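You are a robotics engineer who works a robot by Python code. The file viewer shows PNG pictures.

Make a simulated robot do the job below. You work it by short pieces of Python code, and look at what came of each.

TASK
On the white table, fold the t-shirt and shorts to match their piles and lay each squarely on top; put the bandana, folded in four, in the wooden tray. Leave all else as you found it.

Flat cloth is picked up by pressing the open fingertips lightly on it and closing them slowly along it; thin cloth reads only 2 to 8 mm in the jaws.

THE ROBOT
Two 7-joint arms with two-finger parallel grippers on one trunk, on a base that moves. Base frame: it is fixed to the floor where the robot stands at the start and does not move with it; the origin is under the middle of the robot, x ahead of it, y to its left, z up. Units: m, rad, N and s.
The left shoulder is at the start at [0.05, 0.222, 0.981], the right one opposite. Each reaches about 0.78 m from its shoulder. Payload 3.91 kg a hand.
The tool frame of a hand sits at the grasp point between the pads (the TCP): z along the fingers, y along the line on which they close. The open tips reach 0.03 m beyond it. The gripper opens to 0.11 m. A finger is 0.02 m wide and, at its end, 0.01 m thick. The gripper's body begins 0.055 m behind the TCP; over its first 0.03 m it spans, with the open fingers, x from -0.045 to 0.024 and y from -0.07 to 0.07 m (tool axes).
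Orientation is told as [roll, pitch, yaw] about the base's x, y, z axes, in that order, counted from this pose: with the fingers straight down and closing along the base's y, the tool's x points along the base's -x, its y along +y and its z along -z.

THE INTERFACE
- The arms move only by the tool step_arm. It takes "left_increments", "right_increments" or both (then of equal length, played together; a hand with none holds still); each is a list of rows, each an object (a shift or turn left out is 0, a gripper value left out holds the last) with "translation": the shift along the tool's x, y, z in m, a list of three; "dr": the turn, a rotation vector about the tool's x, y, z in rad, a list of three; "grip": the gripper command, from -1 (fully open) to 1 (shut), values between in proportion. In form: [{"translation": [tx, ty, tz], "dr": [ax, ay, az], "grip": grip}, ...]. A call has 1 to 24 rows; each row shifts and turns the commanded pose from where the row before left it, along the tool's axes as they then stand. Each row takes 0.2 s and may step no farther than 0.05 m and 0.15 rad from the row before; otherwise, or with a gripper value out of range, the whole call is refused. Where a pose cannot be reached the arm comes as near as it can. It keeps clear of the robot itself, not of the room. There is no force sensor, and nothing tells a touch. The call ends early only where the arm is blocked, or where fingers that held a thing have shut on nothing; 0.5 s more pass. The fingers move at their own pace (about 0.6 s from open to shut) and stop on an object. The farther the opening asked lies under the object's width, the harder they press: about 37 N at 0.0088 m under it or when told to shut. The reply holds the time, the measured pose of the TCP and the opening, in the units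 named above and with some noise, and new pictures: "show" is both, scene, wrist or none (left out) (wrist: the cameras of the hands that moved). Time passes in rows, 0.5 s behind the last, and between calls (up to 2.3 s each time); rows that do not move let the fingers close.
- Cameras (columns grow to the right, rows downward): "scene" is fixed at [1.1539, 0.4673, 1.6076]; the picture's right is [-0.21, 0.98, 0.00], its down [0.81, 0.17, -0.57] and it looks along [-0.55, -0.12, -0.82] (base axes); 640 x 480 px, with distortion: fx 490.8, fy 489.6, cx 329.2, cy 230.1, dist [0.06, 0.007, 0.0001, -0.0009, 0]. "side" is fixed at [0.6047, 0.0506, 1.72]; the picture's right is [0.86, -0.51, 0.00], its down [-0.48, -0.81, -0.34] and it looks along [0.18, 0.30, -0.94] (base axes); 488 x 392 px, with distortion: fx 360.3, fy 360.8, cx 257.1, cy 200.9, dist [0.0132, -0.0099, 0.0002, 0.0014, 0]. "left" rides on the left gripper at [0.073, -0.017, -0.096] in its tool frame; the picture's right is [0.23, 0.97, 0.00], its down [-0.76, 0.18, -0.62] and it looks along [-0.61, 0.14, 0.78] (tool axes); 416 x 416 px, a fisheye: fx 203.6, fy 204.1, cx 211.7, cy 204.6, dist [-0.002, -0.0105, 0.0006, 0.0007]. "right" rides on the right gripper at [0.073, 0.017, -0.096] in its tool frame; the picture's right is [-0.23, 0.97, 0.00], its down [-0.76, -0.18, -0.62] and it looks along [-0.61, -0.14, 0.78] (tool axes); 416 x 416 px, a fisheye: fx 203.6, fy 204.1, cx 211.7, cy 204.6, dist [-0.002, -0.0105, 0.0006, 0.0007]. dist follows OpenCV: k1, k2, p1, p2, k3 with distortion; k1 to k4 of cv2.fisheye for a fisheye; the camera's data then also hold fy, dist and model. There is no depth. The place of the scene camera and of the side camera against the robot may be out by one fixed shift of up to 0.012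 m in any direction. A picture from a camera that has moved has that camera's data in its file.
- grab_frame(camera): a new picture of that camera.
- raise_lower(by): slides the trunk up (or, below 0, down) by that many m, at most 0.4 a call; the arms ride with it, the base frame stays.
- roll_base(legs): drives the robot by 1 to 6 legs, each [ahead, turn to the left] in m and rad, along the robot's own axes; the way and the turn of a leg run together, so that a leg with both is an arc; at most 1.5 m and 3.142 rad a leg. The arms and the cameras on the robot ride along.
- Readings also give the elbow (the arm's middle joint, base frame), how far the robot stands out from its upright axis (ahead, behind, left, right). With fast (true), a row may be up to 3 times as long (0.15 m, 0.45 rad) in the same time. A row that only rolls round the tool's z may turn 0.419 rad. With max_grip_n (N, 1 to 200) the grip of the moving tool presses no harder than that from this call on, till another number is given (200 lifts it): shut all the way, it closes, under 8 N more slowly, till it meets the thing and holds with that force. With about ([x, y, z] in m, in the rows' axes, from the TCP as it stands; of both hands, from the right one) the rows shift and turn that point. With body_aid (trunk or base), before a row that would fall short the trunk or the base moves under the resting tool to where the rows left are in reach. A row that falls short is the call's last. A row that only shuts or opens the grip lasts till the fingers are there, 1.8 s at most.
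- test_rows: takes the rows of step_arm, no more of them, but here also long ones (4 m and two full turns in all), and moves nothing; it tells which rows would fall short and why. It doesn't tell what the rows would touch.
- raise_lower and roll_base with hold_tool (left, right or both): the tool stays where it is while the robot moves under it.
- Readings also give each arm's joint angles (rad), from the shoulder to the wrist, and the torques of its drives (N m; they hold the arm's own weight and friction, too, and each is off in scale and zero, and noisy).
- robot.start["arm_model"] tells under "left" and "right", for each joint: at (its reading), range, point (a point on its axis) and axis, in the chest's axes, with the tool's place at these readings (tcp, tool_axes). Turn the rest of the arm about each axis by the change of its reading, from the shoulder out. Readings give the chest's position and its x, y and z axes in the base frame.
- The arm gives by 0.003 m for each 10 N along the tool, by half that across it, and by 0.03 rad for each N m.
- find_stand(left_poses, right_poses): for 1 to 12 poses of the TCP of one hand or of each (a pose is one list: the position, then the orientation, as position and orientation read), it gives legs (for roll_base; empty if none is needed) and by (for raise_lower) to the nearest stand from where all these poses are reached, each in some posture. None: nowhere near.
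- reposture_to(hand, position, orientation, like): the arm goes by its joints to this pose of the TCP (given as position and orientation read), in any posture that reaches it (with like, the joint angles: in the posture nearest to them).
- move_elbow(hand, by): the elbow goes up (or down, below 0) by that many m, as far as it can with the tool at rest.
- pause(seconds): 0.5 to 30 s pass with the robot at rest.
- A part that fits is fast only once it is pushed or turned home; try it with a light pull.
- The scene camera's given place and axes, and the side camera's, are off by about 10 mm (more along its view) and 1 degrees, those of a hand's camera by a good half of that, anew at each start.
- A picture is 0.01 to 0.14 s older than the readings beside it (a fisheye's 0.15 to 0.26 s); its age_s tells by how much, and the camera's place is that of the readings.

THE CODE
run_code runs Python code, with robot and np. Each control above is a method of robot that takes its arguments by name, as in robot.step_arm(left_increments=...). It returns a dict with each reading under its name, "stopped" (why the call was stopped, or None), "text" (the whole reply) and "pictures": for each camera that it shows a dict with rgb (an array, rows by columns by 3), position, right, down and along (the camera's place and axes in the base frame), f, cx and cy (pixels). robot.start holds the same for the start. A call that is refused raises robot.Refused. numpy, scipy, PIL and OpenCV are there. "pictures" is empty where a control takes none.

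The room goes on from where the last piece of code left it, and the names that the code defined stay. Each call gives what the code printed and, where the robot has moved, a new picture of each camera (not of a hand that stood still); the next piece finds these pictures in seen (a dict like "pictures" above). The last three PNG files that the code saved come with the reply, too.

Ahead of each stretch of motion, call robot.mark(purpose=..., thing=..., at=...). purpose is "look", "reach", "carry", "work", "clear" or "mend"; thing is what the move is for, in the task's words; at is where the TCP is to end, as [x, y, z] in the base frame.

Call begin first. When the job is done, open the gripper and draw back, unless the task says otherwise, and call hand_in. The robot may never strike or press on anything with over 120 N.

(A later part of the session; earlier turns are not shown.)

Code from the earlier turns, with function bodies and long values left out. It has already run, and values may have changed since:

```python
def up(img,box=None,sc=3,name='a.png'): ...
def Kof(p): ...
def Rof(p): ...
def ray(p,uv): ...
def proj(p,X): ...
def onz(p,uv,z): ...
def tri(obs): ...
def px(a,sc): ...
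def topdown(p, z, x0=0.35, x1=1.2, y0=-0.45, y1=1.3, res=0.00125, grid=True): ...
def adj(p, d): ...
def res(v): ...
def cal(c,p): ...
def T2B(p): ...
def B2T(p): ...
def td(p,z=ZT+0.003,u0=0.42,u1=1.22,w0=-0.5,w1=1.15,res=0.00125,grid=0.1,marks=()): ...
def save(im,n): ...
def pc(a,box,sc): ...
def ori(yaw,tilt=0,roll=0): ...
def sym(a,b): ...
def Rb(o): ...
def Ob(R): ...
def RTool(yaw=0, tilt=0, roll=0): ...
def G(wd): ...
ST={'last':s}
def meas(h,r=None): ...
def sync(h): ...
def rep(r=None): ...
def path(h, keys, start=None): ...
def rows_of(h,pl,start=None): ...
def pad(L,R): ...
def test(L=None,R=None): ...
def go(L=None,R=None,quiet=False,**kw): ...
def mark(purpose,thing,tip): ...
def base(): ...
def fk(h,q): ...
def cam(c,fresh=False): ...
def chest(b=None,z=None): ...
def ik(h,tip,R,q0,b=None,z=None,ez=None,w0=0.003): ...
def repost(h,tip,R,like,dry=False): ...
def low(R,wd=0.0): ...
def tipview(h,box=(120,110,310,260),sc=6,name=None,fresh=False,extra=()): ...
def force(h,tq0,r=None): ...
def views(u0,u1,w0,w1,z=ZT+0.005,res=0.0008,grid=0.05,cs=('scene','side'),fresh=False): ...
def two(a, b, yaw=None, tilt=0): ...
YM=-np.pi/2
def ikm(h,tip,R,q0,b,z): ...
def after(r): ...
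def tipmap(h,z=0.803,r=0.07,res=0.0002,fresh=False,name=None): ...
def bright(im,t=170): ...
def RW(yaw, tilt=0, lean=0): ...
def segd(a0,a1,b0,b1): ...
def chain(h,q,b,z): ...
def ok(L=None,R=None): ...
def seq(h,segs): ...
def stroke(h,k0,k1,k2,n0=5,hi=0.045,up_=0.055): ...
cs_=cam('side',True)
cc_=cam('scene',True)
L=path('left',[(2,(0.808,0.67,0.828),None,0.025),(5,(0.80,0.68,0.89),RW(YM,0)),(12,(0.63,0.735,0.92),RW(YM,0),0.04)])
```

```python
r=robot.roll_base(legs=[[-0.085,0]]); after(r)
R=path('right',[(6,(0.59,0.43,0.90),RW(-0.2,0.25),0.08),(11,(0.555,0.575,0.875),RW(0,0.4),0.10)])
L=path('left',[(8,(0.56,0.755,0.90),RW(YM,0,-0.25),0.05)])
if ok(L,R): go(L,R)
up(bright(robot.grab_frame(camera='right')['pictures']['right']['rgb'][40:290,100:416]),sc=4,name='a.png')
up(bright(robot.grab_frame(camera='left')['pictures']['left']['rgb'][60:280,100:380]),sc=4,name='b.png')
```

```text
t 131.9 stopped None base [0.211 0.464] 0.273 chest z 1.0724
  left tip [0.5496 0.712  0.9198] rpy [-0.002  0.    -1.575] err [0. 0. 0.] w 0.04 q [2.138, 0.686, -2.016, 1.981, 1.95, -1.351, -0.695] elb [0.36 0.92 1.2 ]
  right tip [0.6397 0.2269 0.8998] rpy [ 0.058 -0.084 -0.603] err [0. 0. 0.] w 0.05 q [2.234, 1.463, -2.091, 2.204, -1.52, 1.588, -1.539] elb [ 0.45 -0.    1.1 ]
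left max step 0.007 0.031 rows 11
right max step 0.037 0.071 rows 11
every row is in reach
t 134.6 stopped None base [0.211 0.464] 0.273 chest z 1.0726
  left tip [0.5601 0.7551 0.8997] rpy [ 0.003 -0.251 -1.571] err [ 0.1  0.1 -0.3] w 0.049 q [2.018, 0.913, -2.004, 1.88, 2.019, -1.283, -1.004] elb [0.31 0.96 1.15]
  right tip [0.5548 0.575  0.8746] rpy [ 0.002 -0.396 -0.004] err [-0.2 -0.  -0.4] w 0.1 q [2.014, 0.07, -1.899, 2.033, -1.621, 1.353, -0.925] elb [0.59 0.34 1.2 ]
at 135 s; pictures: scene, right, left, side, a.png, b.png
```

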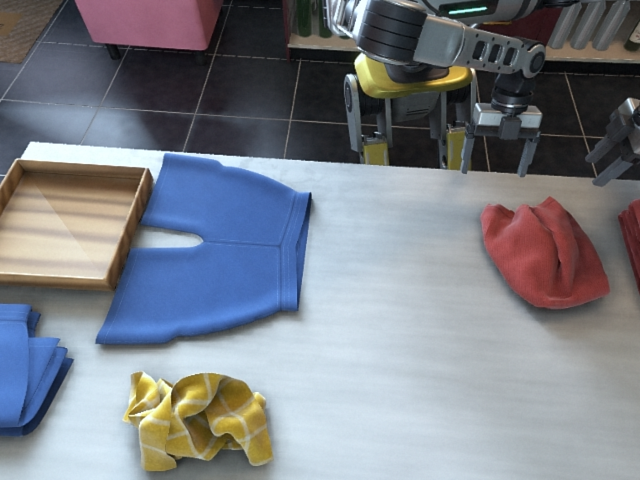

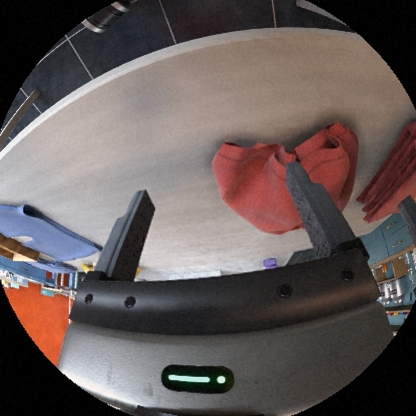

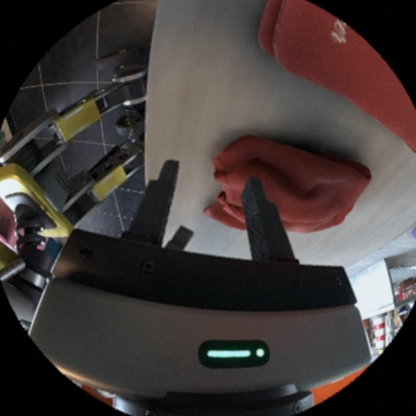

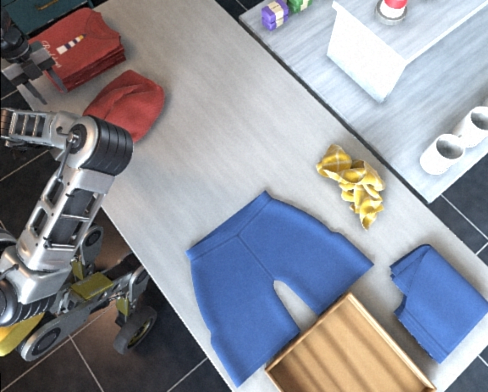

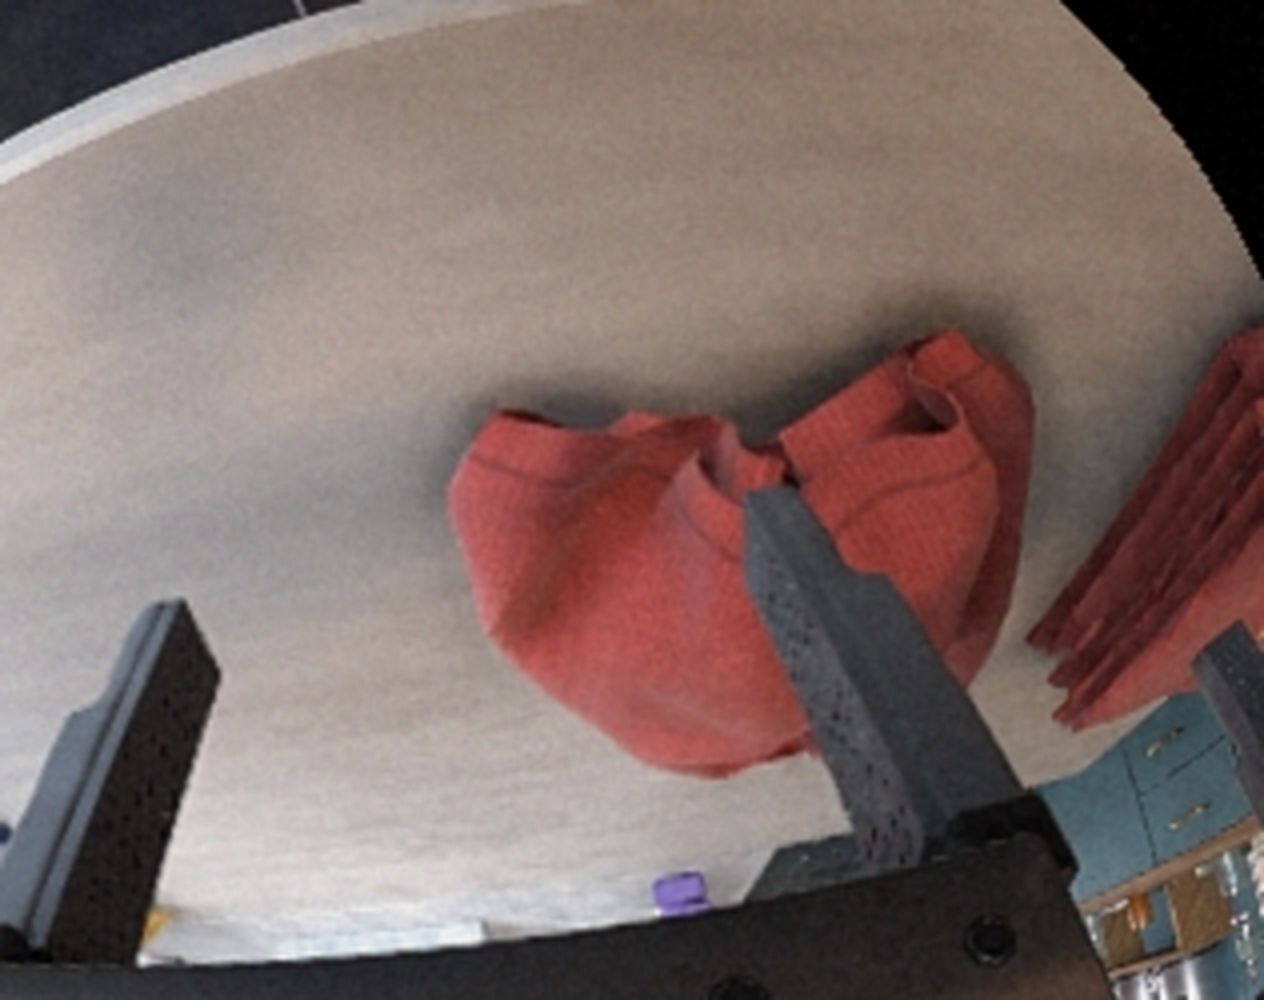

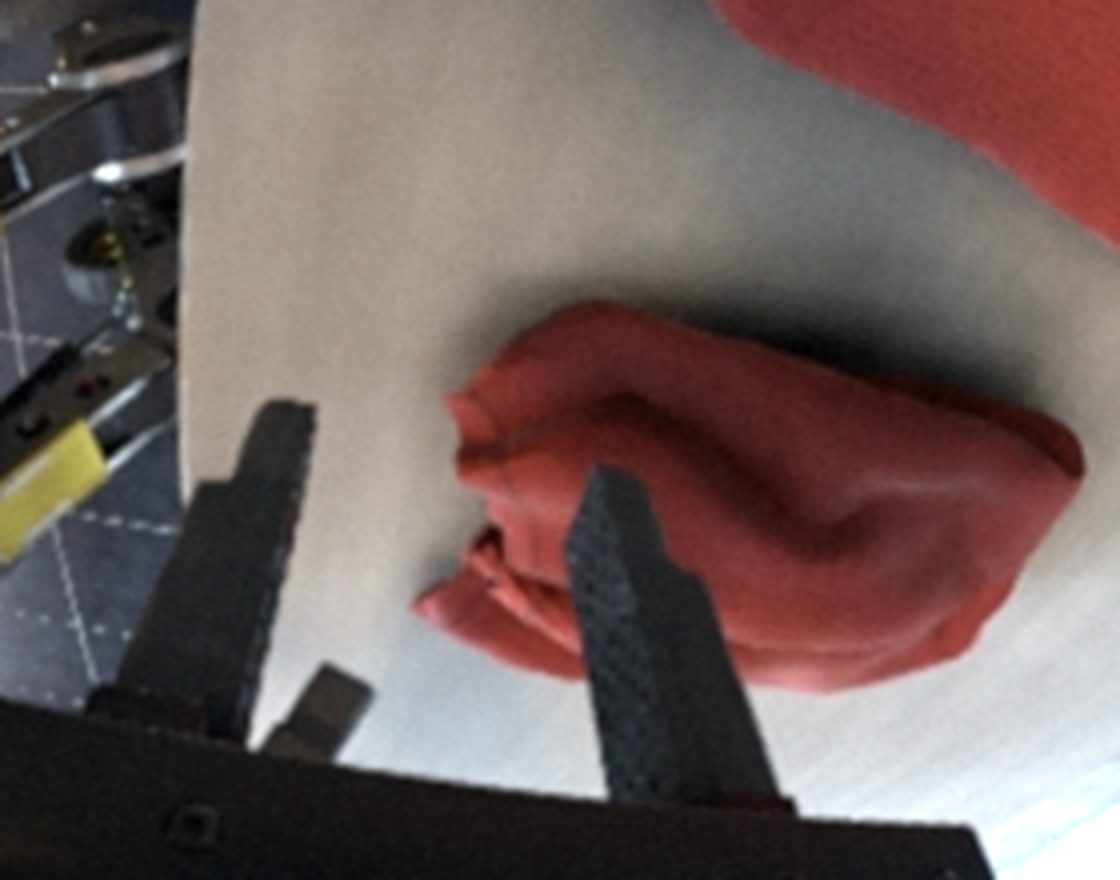

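```python
cr_=cam('right',True); cl_=cam('left',True); cc_=cam('scene',True)
for n,a,b in [('left corner',(950,332),(447,402)),('left ridge',(960,425),(458,468)),('right corner',(497,410),(413,608)),('mid ridge',(700,455),(492,590))]:
    X,e=tri([(cr_,pc(a,(100,40),4)),(cl_,pc(b,(100,60),4))]); print(n,B2T(X).round(3),round(e,4))
save(bright(td(cr_,z=0.82,u0=0.52,u1=0.72,w0=0.53,w1=0.77,res=0.00025,grid=0.02)),'a.png')
up(cc_['rgb'],box=(470,185,620,315),sc=7,name='b.png')
```

```text
left corner [0.567 0.702 0.819] 0.0006
left ridge [0.574 0.696 0.841] 0.0013
right corner [0.578 0.587 0.812] 0.0004
mid ridge [0.597 0.633 0.828] 0.0049
at 135 s; pictures: a.png, b.png
```

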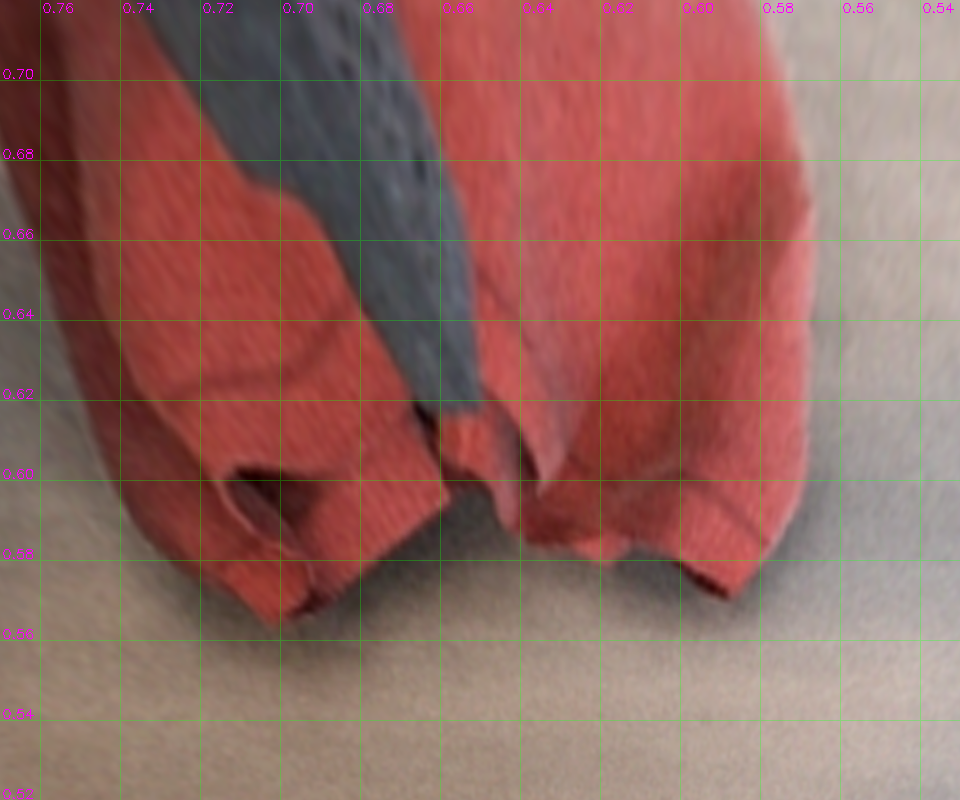

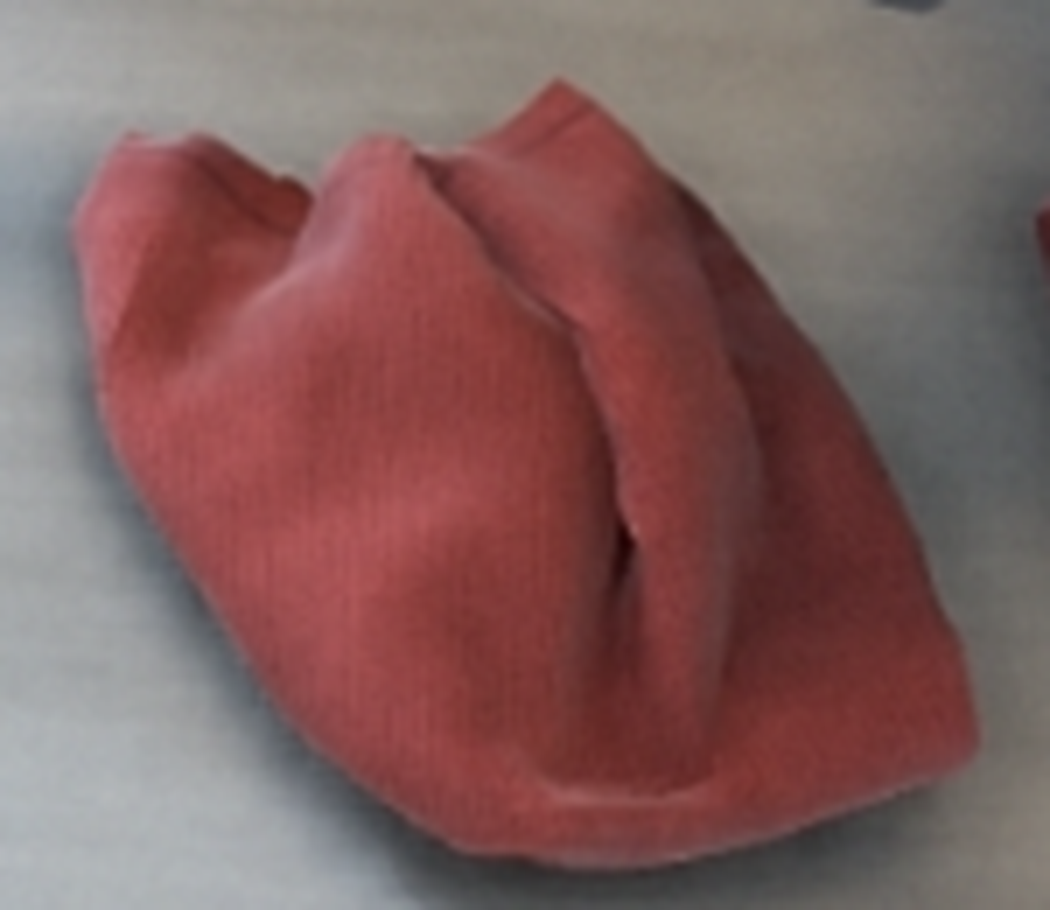

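```python
mark('mend','t-shirt',(0.59,0.59,0.805))
RLc=RW(YM,0,-0.33); RRc=RW(0,0.3)
zl=0.8025+low(RLc); zr=0.802+low(RRc)
L=seq('left',[[(5,(0.577,0.712,0.86),RLc,0.034),(9,(0.577,0.70,zl))],[(1,None),(7,(0.586,0.70,zl),None,0.010),(8,(0.588,0.70,zl),None,0.0),(9,None)]])
R=seq('right',[[(5,(0.592,0.586,0.85),RRc,0.04),(9,(0.596,0.588,zr))],[(1,None),(7,(0.596,0.593,zr),None,0.010),(8,None,None,0.0),(9,None)]])
if ok(L,R): r=go(L,R)
```

```text
left max step 0.016 0.016 rows 18
right max step 0.014 0.02 rows 18
every row is in reach
t 138.9 stopped None base [0.211 0.464] 0.273 chest z 1.0711
  left tip [0.5874 0.6994 0.8067] rpy [-0.002 -0.335 -1.568] err [-0.6 -0.6  0.9] w 0.0036 q [1.789, 0.737, -2.049, 1.789, 1.962, -1.012, -0.981] elb [0.37 0.94 1.11]
  right tip [0.5952 0.593  0.8047] rpy [-0.    -0.298 -0.002] err [-0.8  0.  -0.2] w 0.0031 q [1.84, 0.065, -2.016, 1.817, -1.688, 1.223, -1.096] elb [0.6  0.34 1.14]
at 139 s; pictures: scene, right, left, side
```

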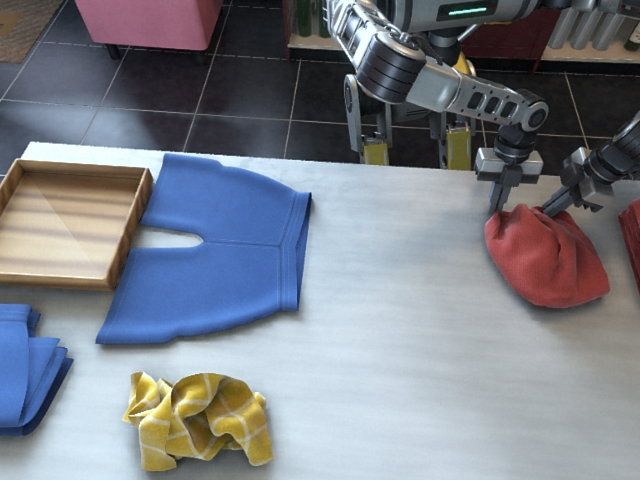

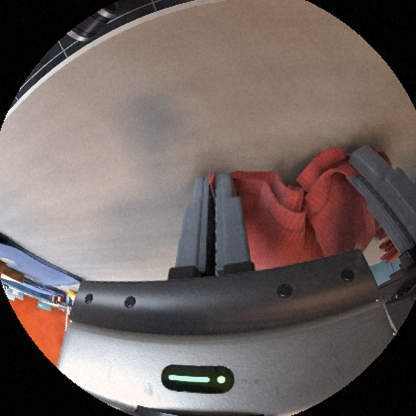

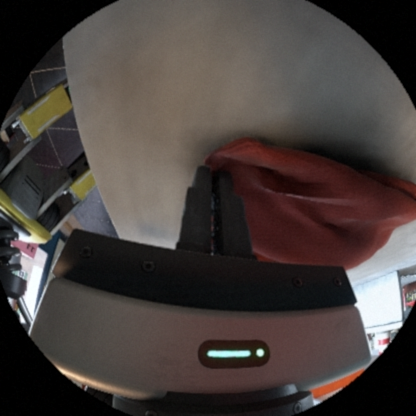

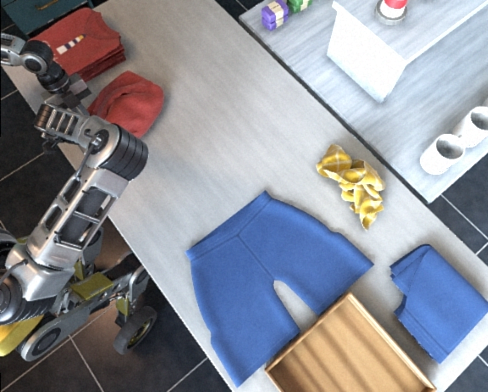

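```python
L=path('left',[(4,(0.60,0.71,0.87)),(9,(0.68,0.70,0.98),RW(YM,0.3,-0.2)),(14,(0.79,0.68,1.02),RW(YM,0.6,-0.1))])
R=path('right',[(4,(0.605,0.57,0.87)),(9,(0.68,0.54,0.98),RW(0,0.45)),(14,(0.79,0.51,1.02),RW(0,0.7))])
if ok(L,R): go(L,R)
```

```text
left max step 0.03 0.065 rows 14
right max step 0.03 0.05 rows 14
every row is in reach
t 142.2 stopped None base [0.211 0.464] 0.273 chest z 1.0729
  left tip [0.7895 0.6804 1.02  ] rpy [ 0.599 -0.099 -1.57 ] err [-0.5  0.4  0. ] w 0.0036 q [2.073, 0.374, -1.927, 1.358, 1.745, -0.998, -0.826] elb [0.42 0.85 1.2 ]
  right tip [0.7906 0.51   1.0193] rpy [-0.002 -0.698  0.001] err [ 0.6  0.  -0.7] w 0.0029 q [2.161, 0.41, -1.957, 1.667, -1.751, 1.333, -1.613] elb [0.58 0.23 1.22]
at 142 s; pictures: scene, right, left, side
```

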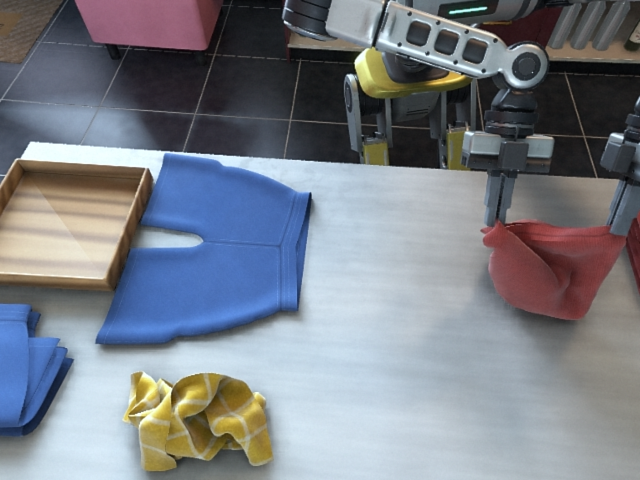

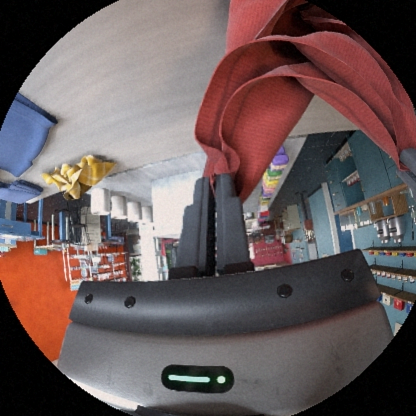

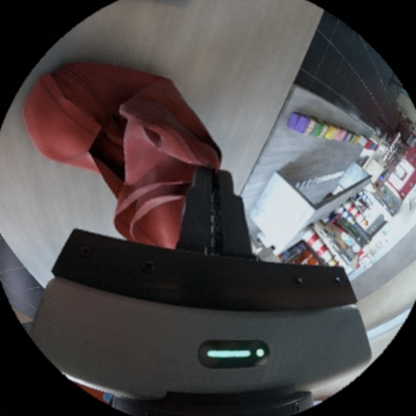

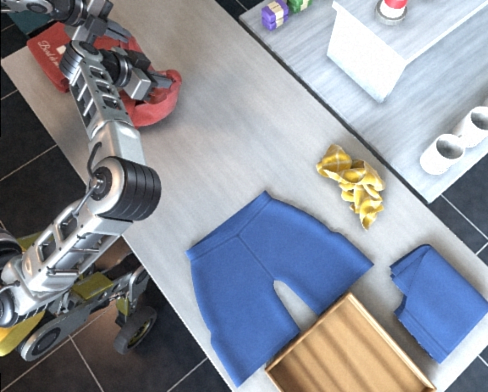

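```python
mark('mend','t-shirt',(0.66,0.515,1.33))
r=robot.raise_lower(by=0.14); after(r)
L=path('left',[(6,(0.74,0.66,1.28),RW(YM,0.8,-0.1)),(12,(0.66,0.605,1.335),RW(YM,0.9,-0.1))])
R=path('right',[(6,(0.74,0.485,1.28),RW(0,0.8)),(12,(0.66,0.425,1.335),RW(0,0.9))])
if ok(L,R): go(L,R)
```

```text
t 144.7 stopped None base [0.211 0.464] 0.273 chest z 1.2116
  left tip [0.79   0.6804 1.1593] rpy [ 0.599 -0.099 -1.57 ] err [0. 0. 0.] w 0.0036 q [2.079, 0.37, -1.934, 1.356, 1.754, -0.995, -0.829] elb [0.42 0.85 1.34]
  right tip [0.7905 0.5098 1.1587] rpy [-0.002 -0.698  0.001] err [0. 0. 0.] w 0.0029 q [2.169, 0.41, -1.963, 1.669, -1.745, 1.328, -1.613] elb [0.58 0.23 1.36]
left max step 0.025 0.033 rows 12
right max step 0.026 0.017 rows 12
every row is in reach
t 147.8 stopped None base [0.211 0.464] 0.273 chest z 1.2126
  left tip [0.6602 0.6057 1.3355] rpy [ 0.897 -0.099 -1.566] err [0.2 0.7 0.5] w 0.0036 q [2.553, 0.475, -1.794, 1.81, 1.703, -1.117, -0.374] elb [0.32 0.85 1.44]
  right tip [0.6602 0.4255 1.3354] rpy [-0.002 -0.899 -0.004] err [0.2 0.5 0.4] w 0.0029 q [2.63, 0.653, -1.742, 2.014, -1.515, 1.67, -1.62] elb [0.49 0.14 1.43]
at 148 s; pictures: scene, right, left, side
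```

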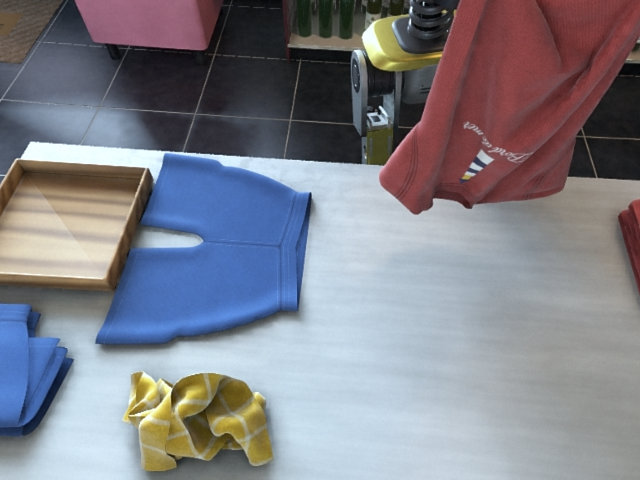

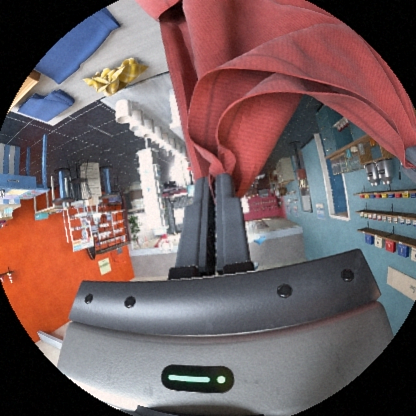

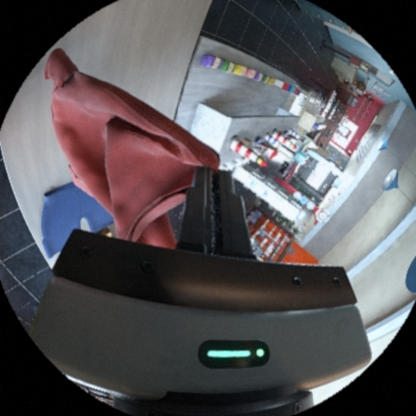

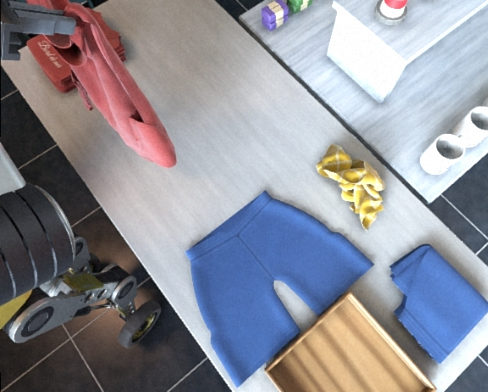

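```python
cs_=cam('side',True); cc_=cam('scene',True)
up(cc_['rgb'],box=(360,0,640,240),sc=4,name='a.png')
up(cs_['rgb'],box=(0,0,200,190),sc=5,name='b.png')
for a in [(385,180),(420,212),(470,205),(560,190)]: print(a,[B2T(onz(cc_,[a],z))[0].round(3).tolist() for z in (0.83,0.86,0.89)])
print(B2T(onz(cs_,[(172,165)],0.86)))
```

```text
(385, 180) [[0.551, 0.369, 0.83], [0.577, 0.366, 0.86], [0.603, 0.363, 0.89]]
(420, 212) [[0.629, 0.438, 0.83], [0.652, 0.433, 0.86], [0.675, 0.427, 0.89]]
(470, 205) [[0.603, 0.538, 0.83], [0.627, 0.529, 0.86], [0.652, 0.519, 0.89]]
(560, 190) [[0.55, 0.722, 0.83], [0.576, 0.706, 0.86], [0.602, 0.689, 0.89]]
[[0.69136589 0.41089005 0.86      ]]
at 151 s; pictures: a.png, b.png
```

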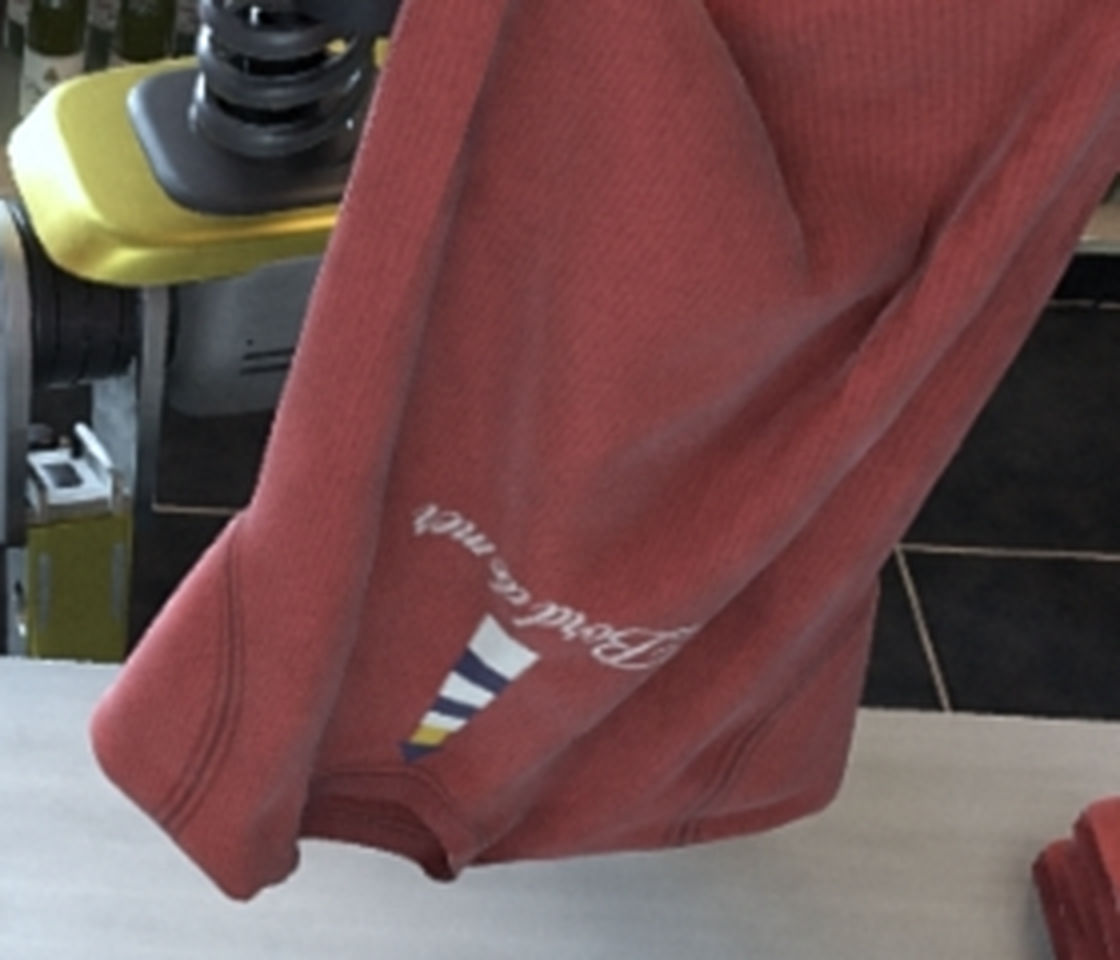

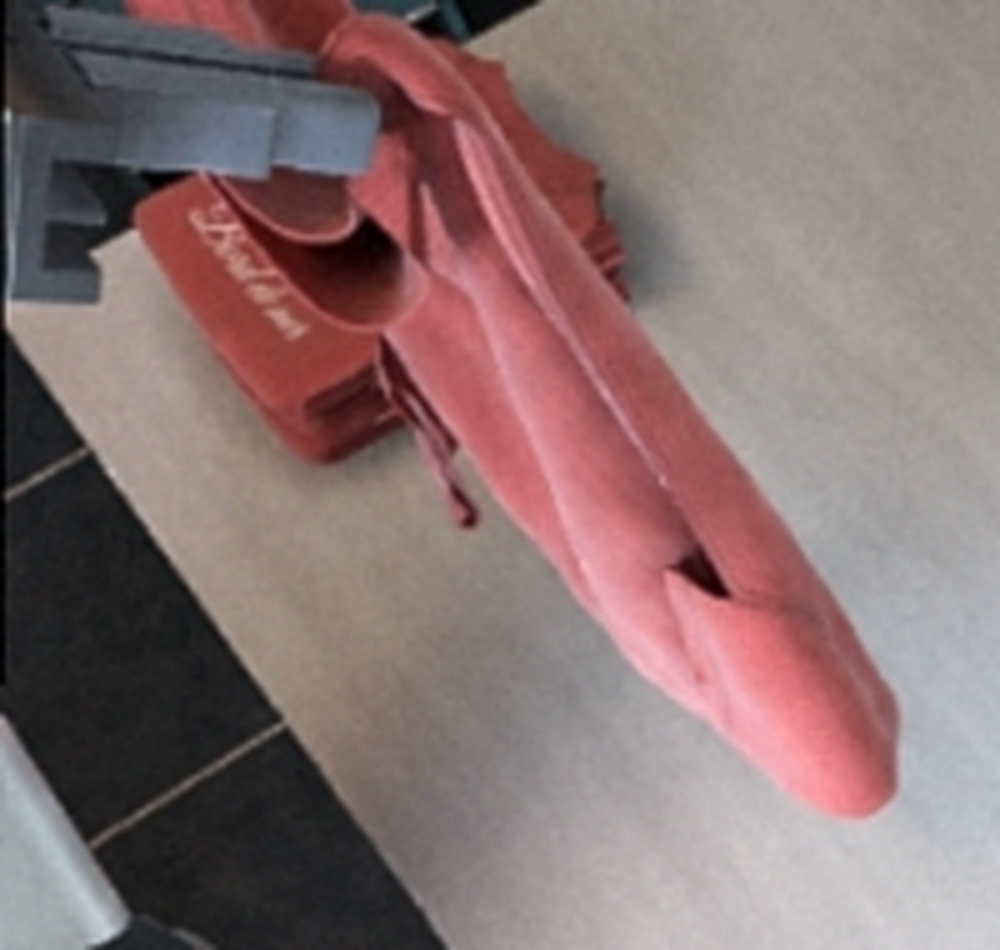

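```python
r=robot.roll_base(legs=[[0.06,-0.273]],hold_tool='both'); ST['last']=r; rep()
for h in('left','right'): sync(h)
def both(keys,wl,wr,fl,fr):
    L=path('left',[(k[0],(k[1],wl,k[2]),fl(k[3])) for k in keys]); R=path('right',[(k[0],(k[1],wr,k[2]),fr(k[3])) for k in keys]); return L,R
L,R=both([(5,0.54,1.325,0.45),(8,0.60,1.265,0.5),(14,0.76,1.08,0.65),(20,0.91,0.89,0.75),(24,0.965,0.83,0.75)],0.607,0.423,lambda t:RW(YM,t,-0.1),lambda t:RW(0,t))
if ok(L,R):
    go(L,R); views(0.42,1.05,0.18,0.88,fresh=True)
```

```text
t 153.4 stopped None base [0.251 0.474] 0.101 chest z 1.2128
  left tip [0.6612 0.6047 1.3356] rpy [ 0.902 -0.101 -1.573] err [ 1.2 -0.3  0.6] w 0.0036 q [2.697, 0.672, -1.812, 2.035, 1.724, -1.262, -0.234] elb [0.37 0.88 1.43]
  right tip [0.6602 0.4254 1.3349] rpy [ 0.002 -0.899  0.001] err [ 0.2  0.4 -0.1] w 0.0029 q [2.621, 0.531, -1.662, 2.005, -1.463, 1.583, -1.613] elb [0.47 0.14 1.44]
left max step 0.045 0.09 rows 24
right max step 0.045 0.09 rows 24
left hand would fall short: row 1, 2, 3, 18, 19, 20, 21, 22, 23, 24 (row 1: the arm would meet the robot's body; short by 0.034 m and 0.07 rad; another posture of the arm reaches the last pose; with body_aid the robot looks for a place from which the rows are in reach)
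right hand would fall short: row 3, 4, 24 (row 3: the arm would meet the robot's body; short by 0.005 m and 0.017 rad; another posture of the arm reaches the last pose; with body_aid the robot looks for a place from which the rows are in reach)
at 154 s; pictures: scene, side
```

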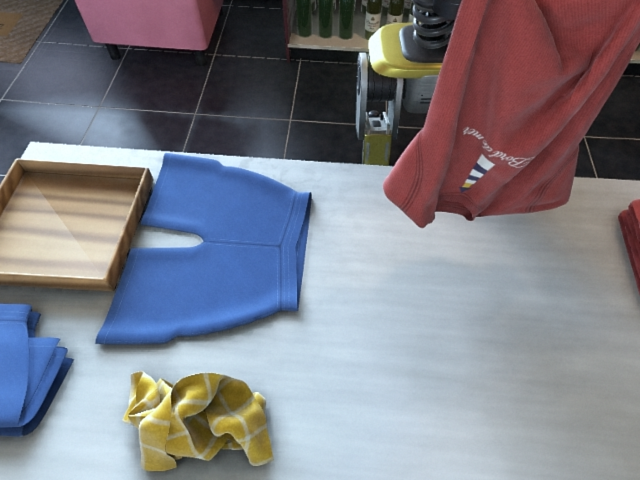

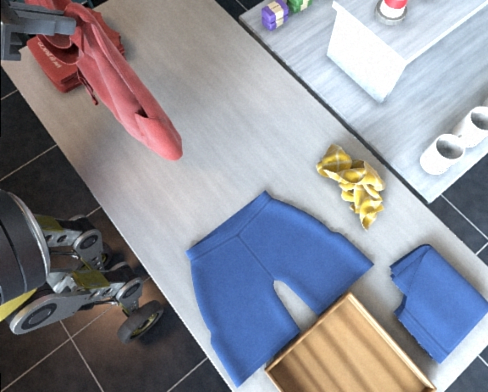

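```python
L,R=both([(4,0.635,1.33,0.5),(8,0.56,1.315,0.2),(11,0.61,1.255,0.3),(17,0.75,1.10,0.55)],0.607,0.423,lambda t:RW(YM,t,-0.1),lambda t:RW(0,t))
if ok(L,R):
    go(L,R); views(0.42,1.05,0.18,0.88,fresh=True)
```

```text
left max step 0.039 0.1 rows 17
right max step 0.039 0.1 rows 17
every row is in reach
t 159.3 stopped None base [0.251 0.474] 0.101 chest z 1.2128
  left tip [0.7496 0.607  1.0993] rpy [ 0.546 -0.098 -1.573] err [-0.4  0.  -0.7] w 0.0035 q [2.145, 0.565, -2.009, 1.911, 1.487, -1.031, -0.264] elb [0.49 0.87 1.35]
  right tip [0.7504 0.4227 1.0992] rpy [-0.002 -0.545 -0.002] err [ 0.4 -0.3 -0.8] w 0.0029 q [2.142, 0.518, -1.967, 1.958, -1.703, 1.265, -1.59] elb [0.57 0.15 1.35]
at 160 s; pictures: scene, right, left, side, v_scene.png, v_side.png
```

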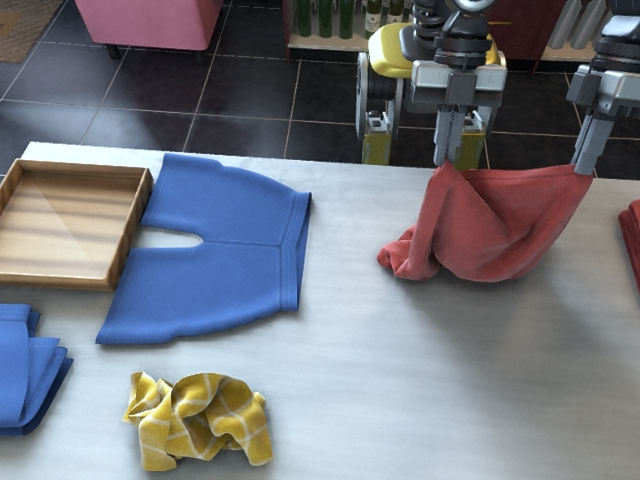

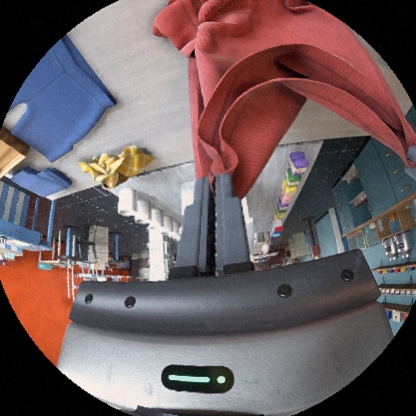

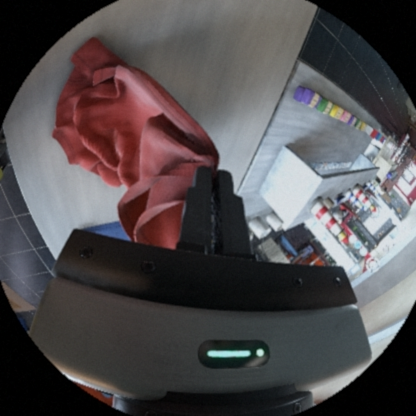

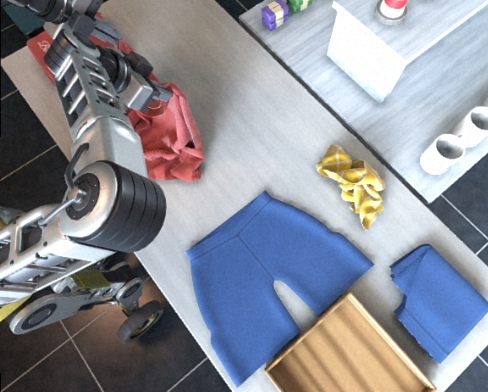

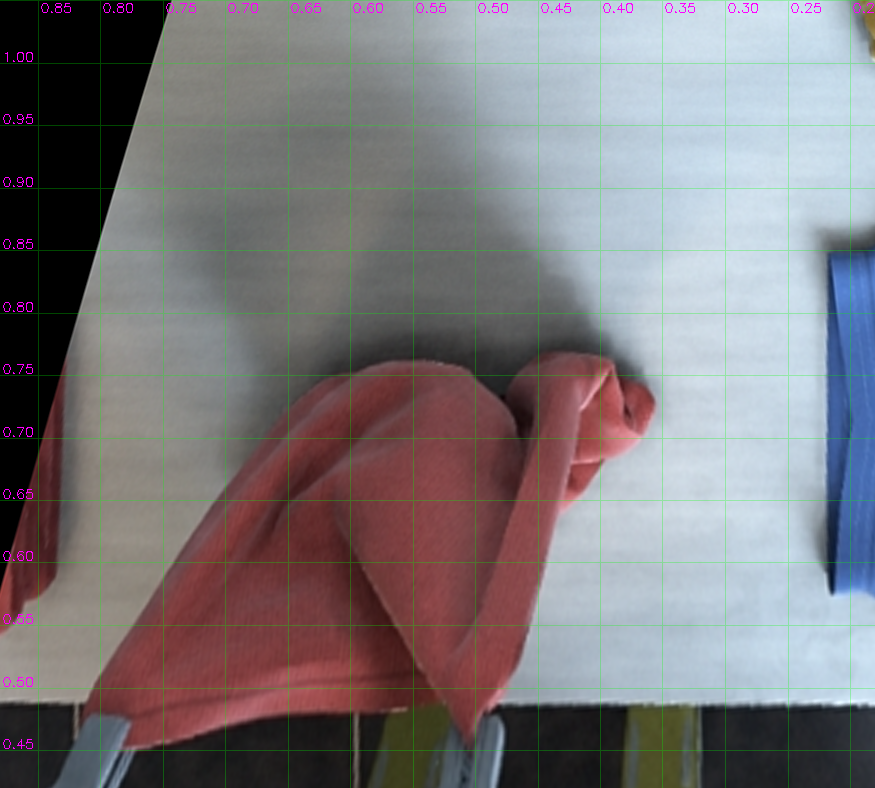

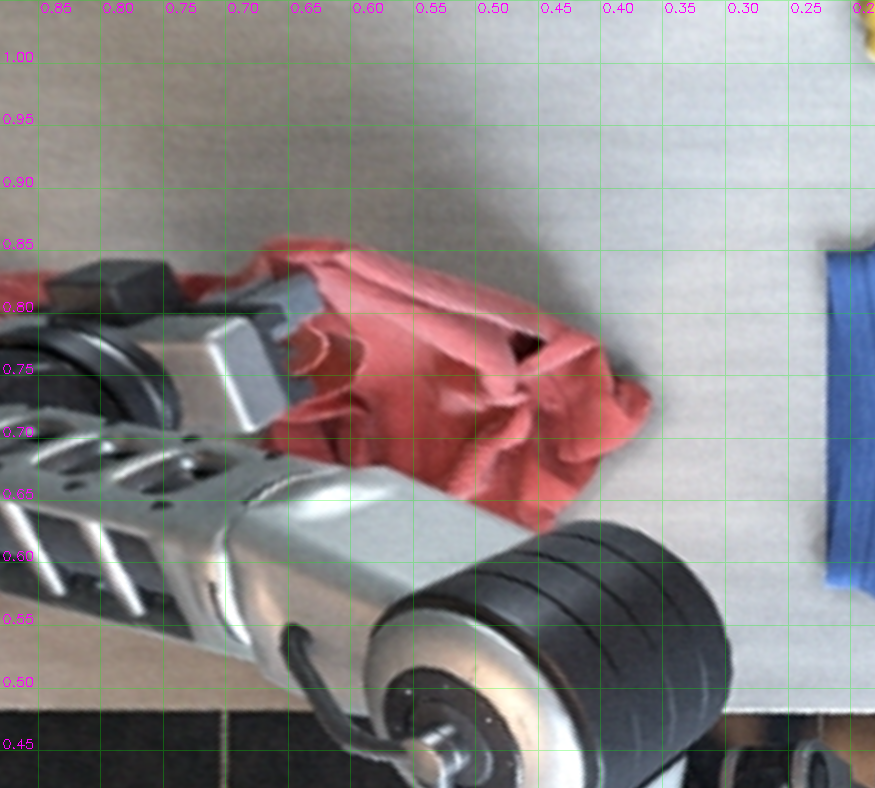

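```python
L,R=both([(6,0.87,1.06,0.75)],0.607,0.423,lambda t:RW(YM,t,-0.1),lambda t:RW(0,t))
if ok(L,R):
    go(L,R,quiet=True)
    r=robot.raise_lower(by=-0.17); after(r)
    L,R=both([(6,0.94,0.83,0.7)],0.607,0.423,lambda t:RW(YM,t,-0.1),lambda t:RW(0,t))
    if ok(L,R): go(L,R)
    views(0.42,1.05,0.18,0.88,fresh=True)
```

```text
left max step 0.021 0.033 rows 6
right max step 0.021 0.033 rows 6
every row is in reach
t 165.4 stopped None base [0.251 0.474] 0.101 chest z 1.0434
  left tip [0.8698 0.607  0.8904] rpy [ 0.749 -0.101 -1.568] err [0. 0. 0.] w 0.0035 q [1.95, 0.396, -2.089, 1.548, 1.206, -0.801, -0.223] elb [0.53 0.83 1.14]
  right tip [0.8697 0.4225 0.8903] rpy [ 0.002 -0.747 -0.004] err [0. 0. 0.] w 0.0029 q [1.967, 0.426, -2.079, 1.646, -2.021, 1.052, -1.618] elb [0.6  0.18 1.14]
left max step 0.015 0.008 rows 6
right max step 0.015 0.008 rows 6
every row is in reach
t 167.6 stopped None base [0.251 0.474] 0.101 chest z 1.0434
  left tip [0.9397 0.6068 0.8292] rpy [ 0.703 -0.101 -1.571] err [-0.3 -0.2 -0.8] w 0.0035 q [1.712, 0.218, -2.04, 1.061, 1.382, -0.703, -0.569] elb [0.57 0.78 1.08]
  right tip [0.9399 0.4231 0.8301] rpy [-0.005 -0.702  0.001] err [-0.1  0.1  0.1] w 0.0029 q [1.765, 0.293, -2.08, 1.222, -1.946, 0.897, -1.848] elb [0.62 0.22 1.09]
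at 168 s; pictures: scene, right, left, side, v_scene.png, v_side.png
```

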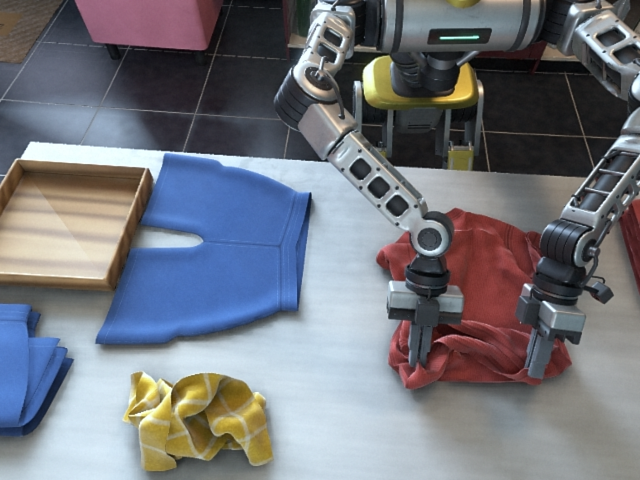

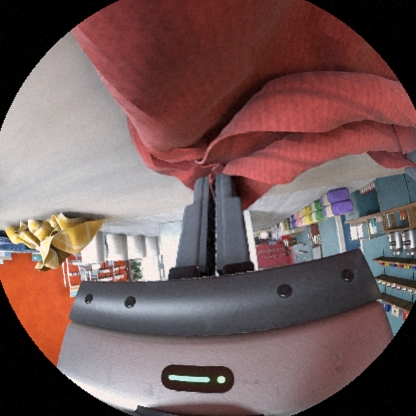

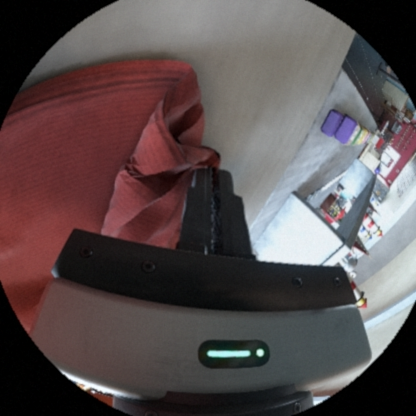

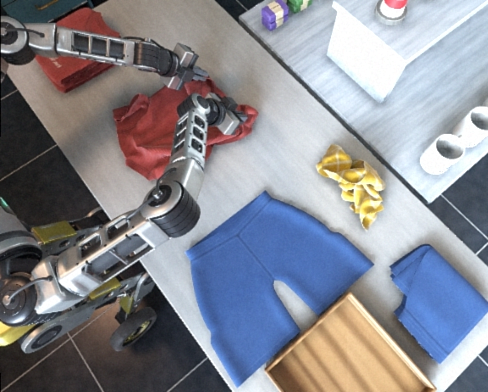

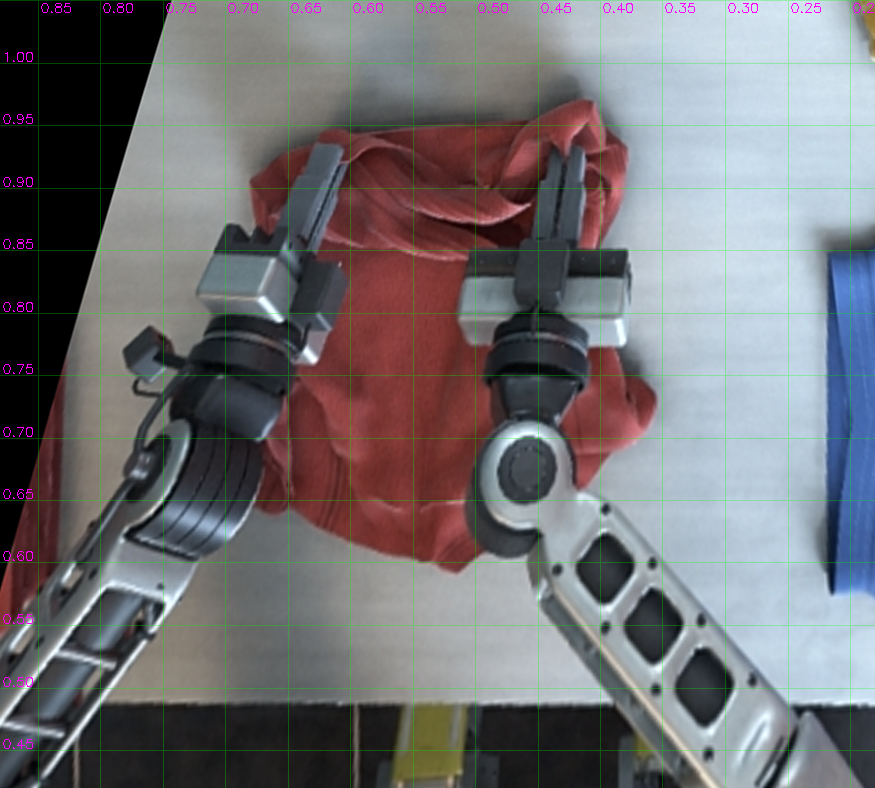

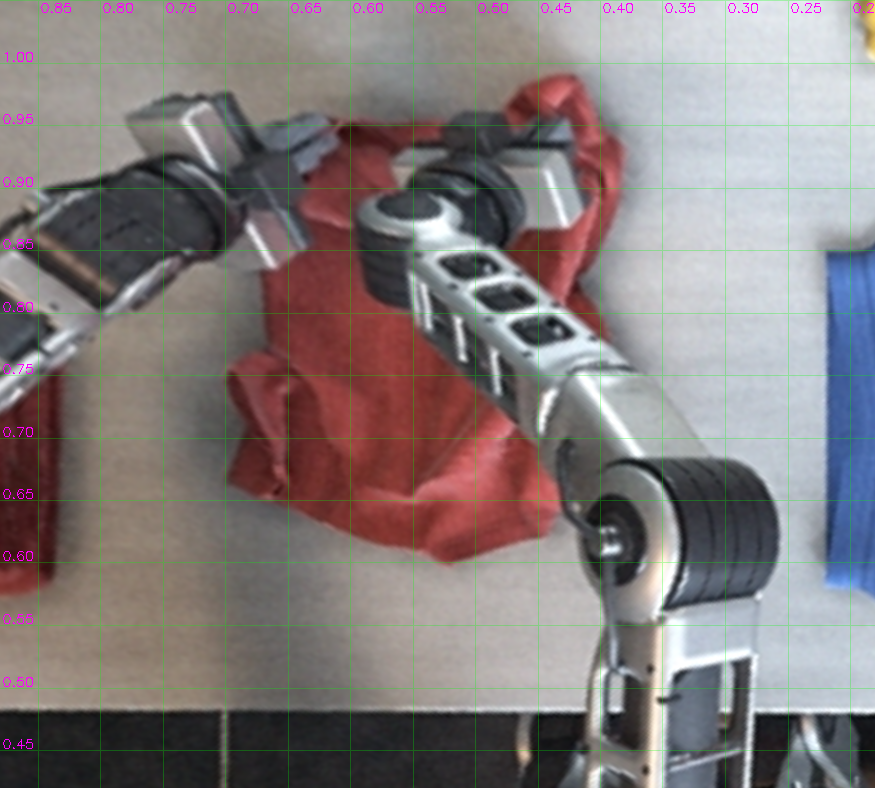

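```python
L,R=both([(4,0.965,0.885,0.7)],0.63,0.443,lambda t:RW(YM,t,-0.1),lambda t:RW(0,t))
if ok(L,R):
    go(L,R,quiet=True)
    r=robot.roll_base(legs=[[0.09,-0.06]]); after(r)
    L,R=both([(6,1.085,0.826,0.7)],0.612,0.423,lambda t:RW(YM,t,-0.1),lambda t:RW(0,t))
    if ok(L,R): go(L,R)
    views(0.5,1.15,0.18,0.88,fresh=True)
```

```text
left max step 0.016 0.0 rows 4
right max step 0.016 0.0 rows 4
every row is in reach
t 170.4 stopped None base [0.339 0.479] 0.042 chest z 1.0424
  left tip [1.0616 0.5936 0.8843] rpy [ 0.702 -0.101 -1.631] err [0. 0. 0.] w 0.0035 q [1.754, 0.204, -1.962, 0.892, 1.569, -0.784, -0.838] elb [0.67 0.76 1.09]
  right tip [1.0505 0.4075 0.8837] rpy [-0.005 -0.702 -0.058] err [0. 0. 0.] w 0.0029 q [1.798, 0.199, -2.002, 1.018, -1.798, 0.962, -2.049] elb [0.69 0.23 1.1 ]
left max step 0.011 0.01 rows 6
right max step 0.011 0.01 rows 6
every row is in reach
t 172.5 stopped None base [0.339 0.479] 0.042 chest z 1.0424
  left tip [1.0853 0.6119 0.8259] rpy [ 0.698 -0.103 -1.571] err [ 0.3 -0.1 -0.1] w 0.0035 q [1.593, 0.115, -1.93, 0.634, 1.566, -0.726, -0.93] elb [0.68 0.73 1.04]
  right tip [1.0851 0.4229 0.8261] rpy [-0.004 -0.698  0.005] err [ 0.1 -0.1  0.1] w 0.0029 q [1.607, 0.045, -1.965, 0.644, -1.744, 0.834, -2.297] elb [0.7  0.28 1.05]
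at 173 s; pictures: scene, right, left, side, v_scene.png, v_side.png
```

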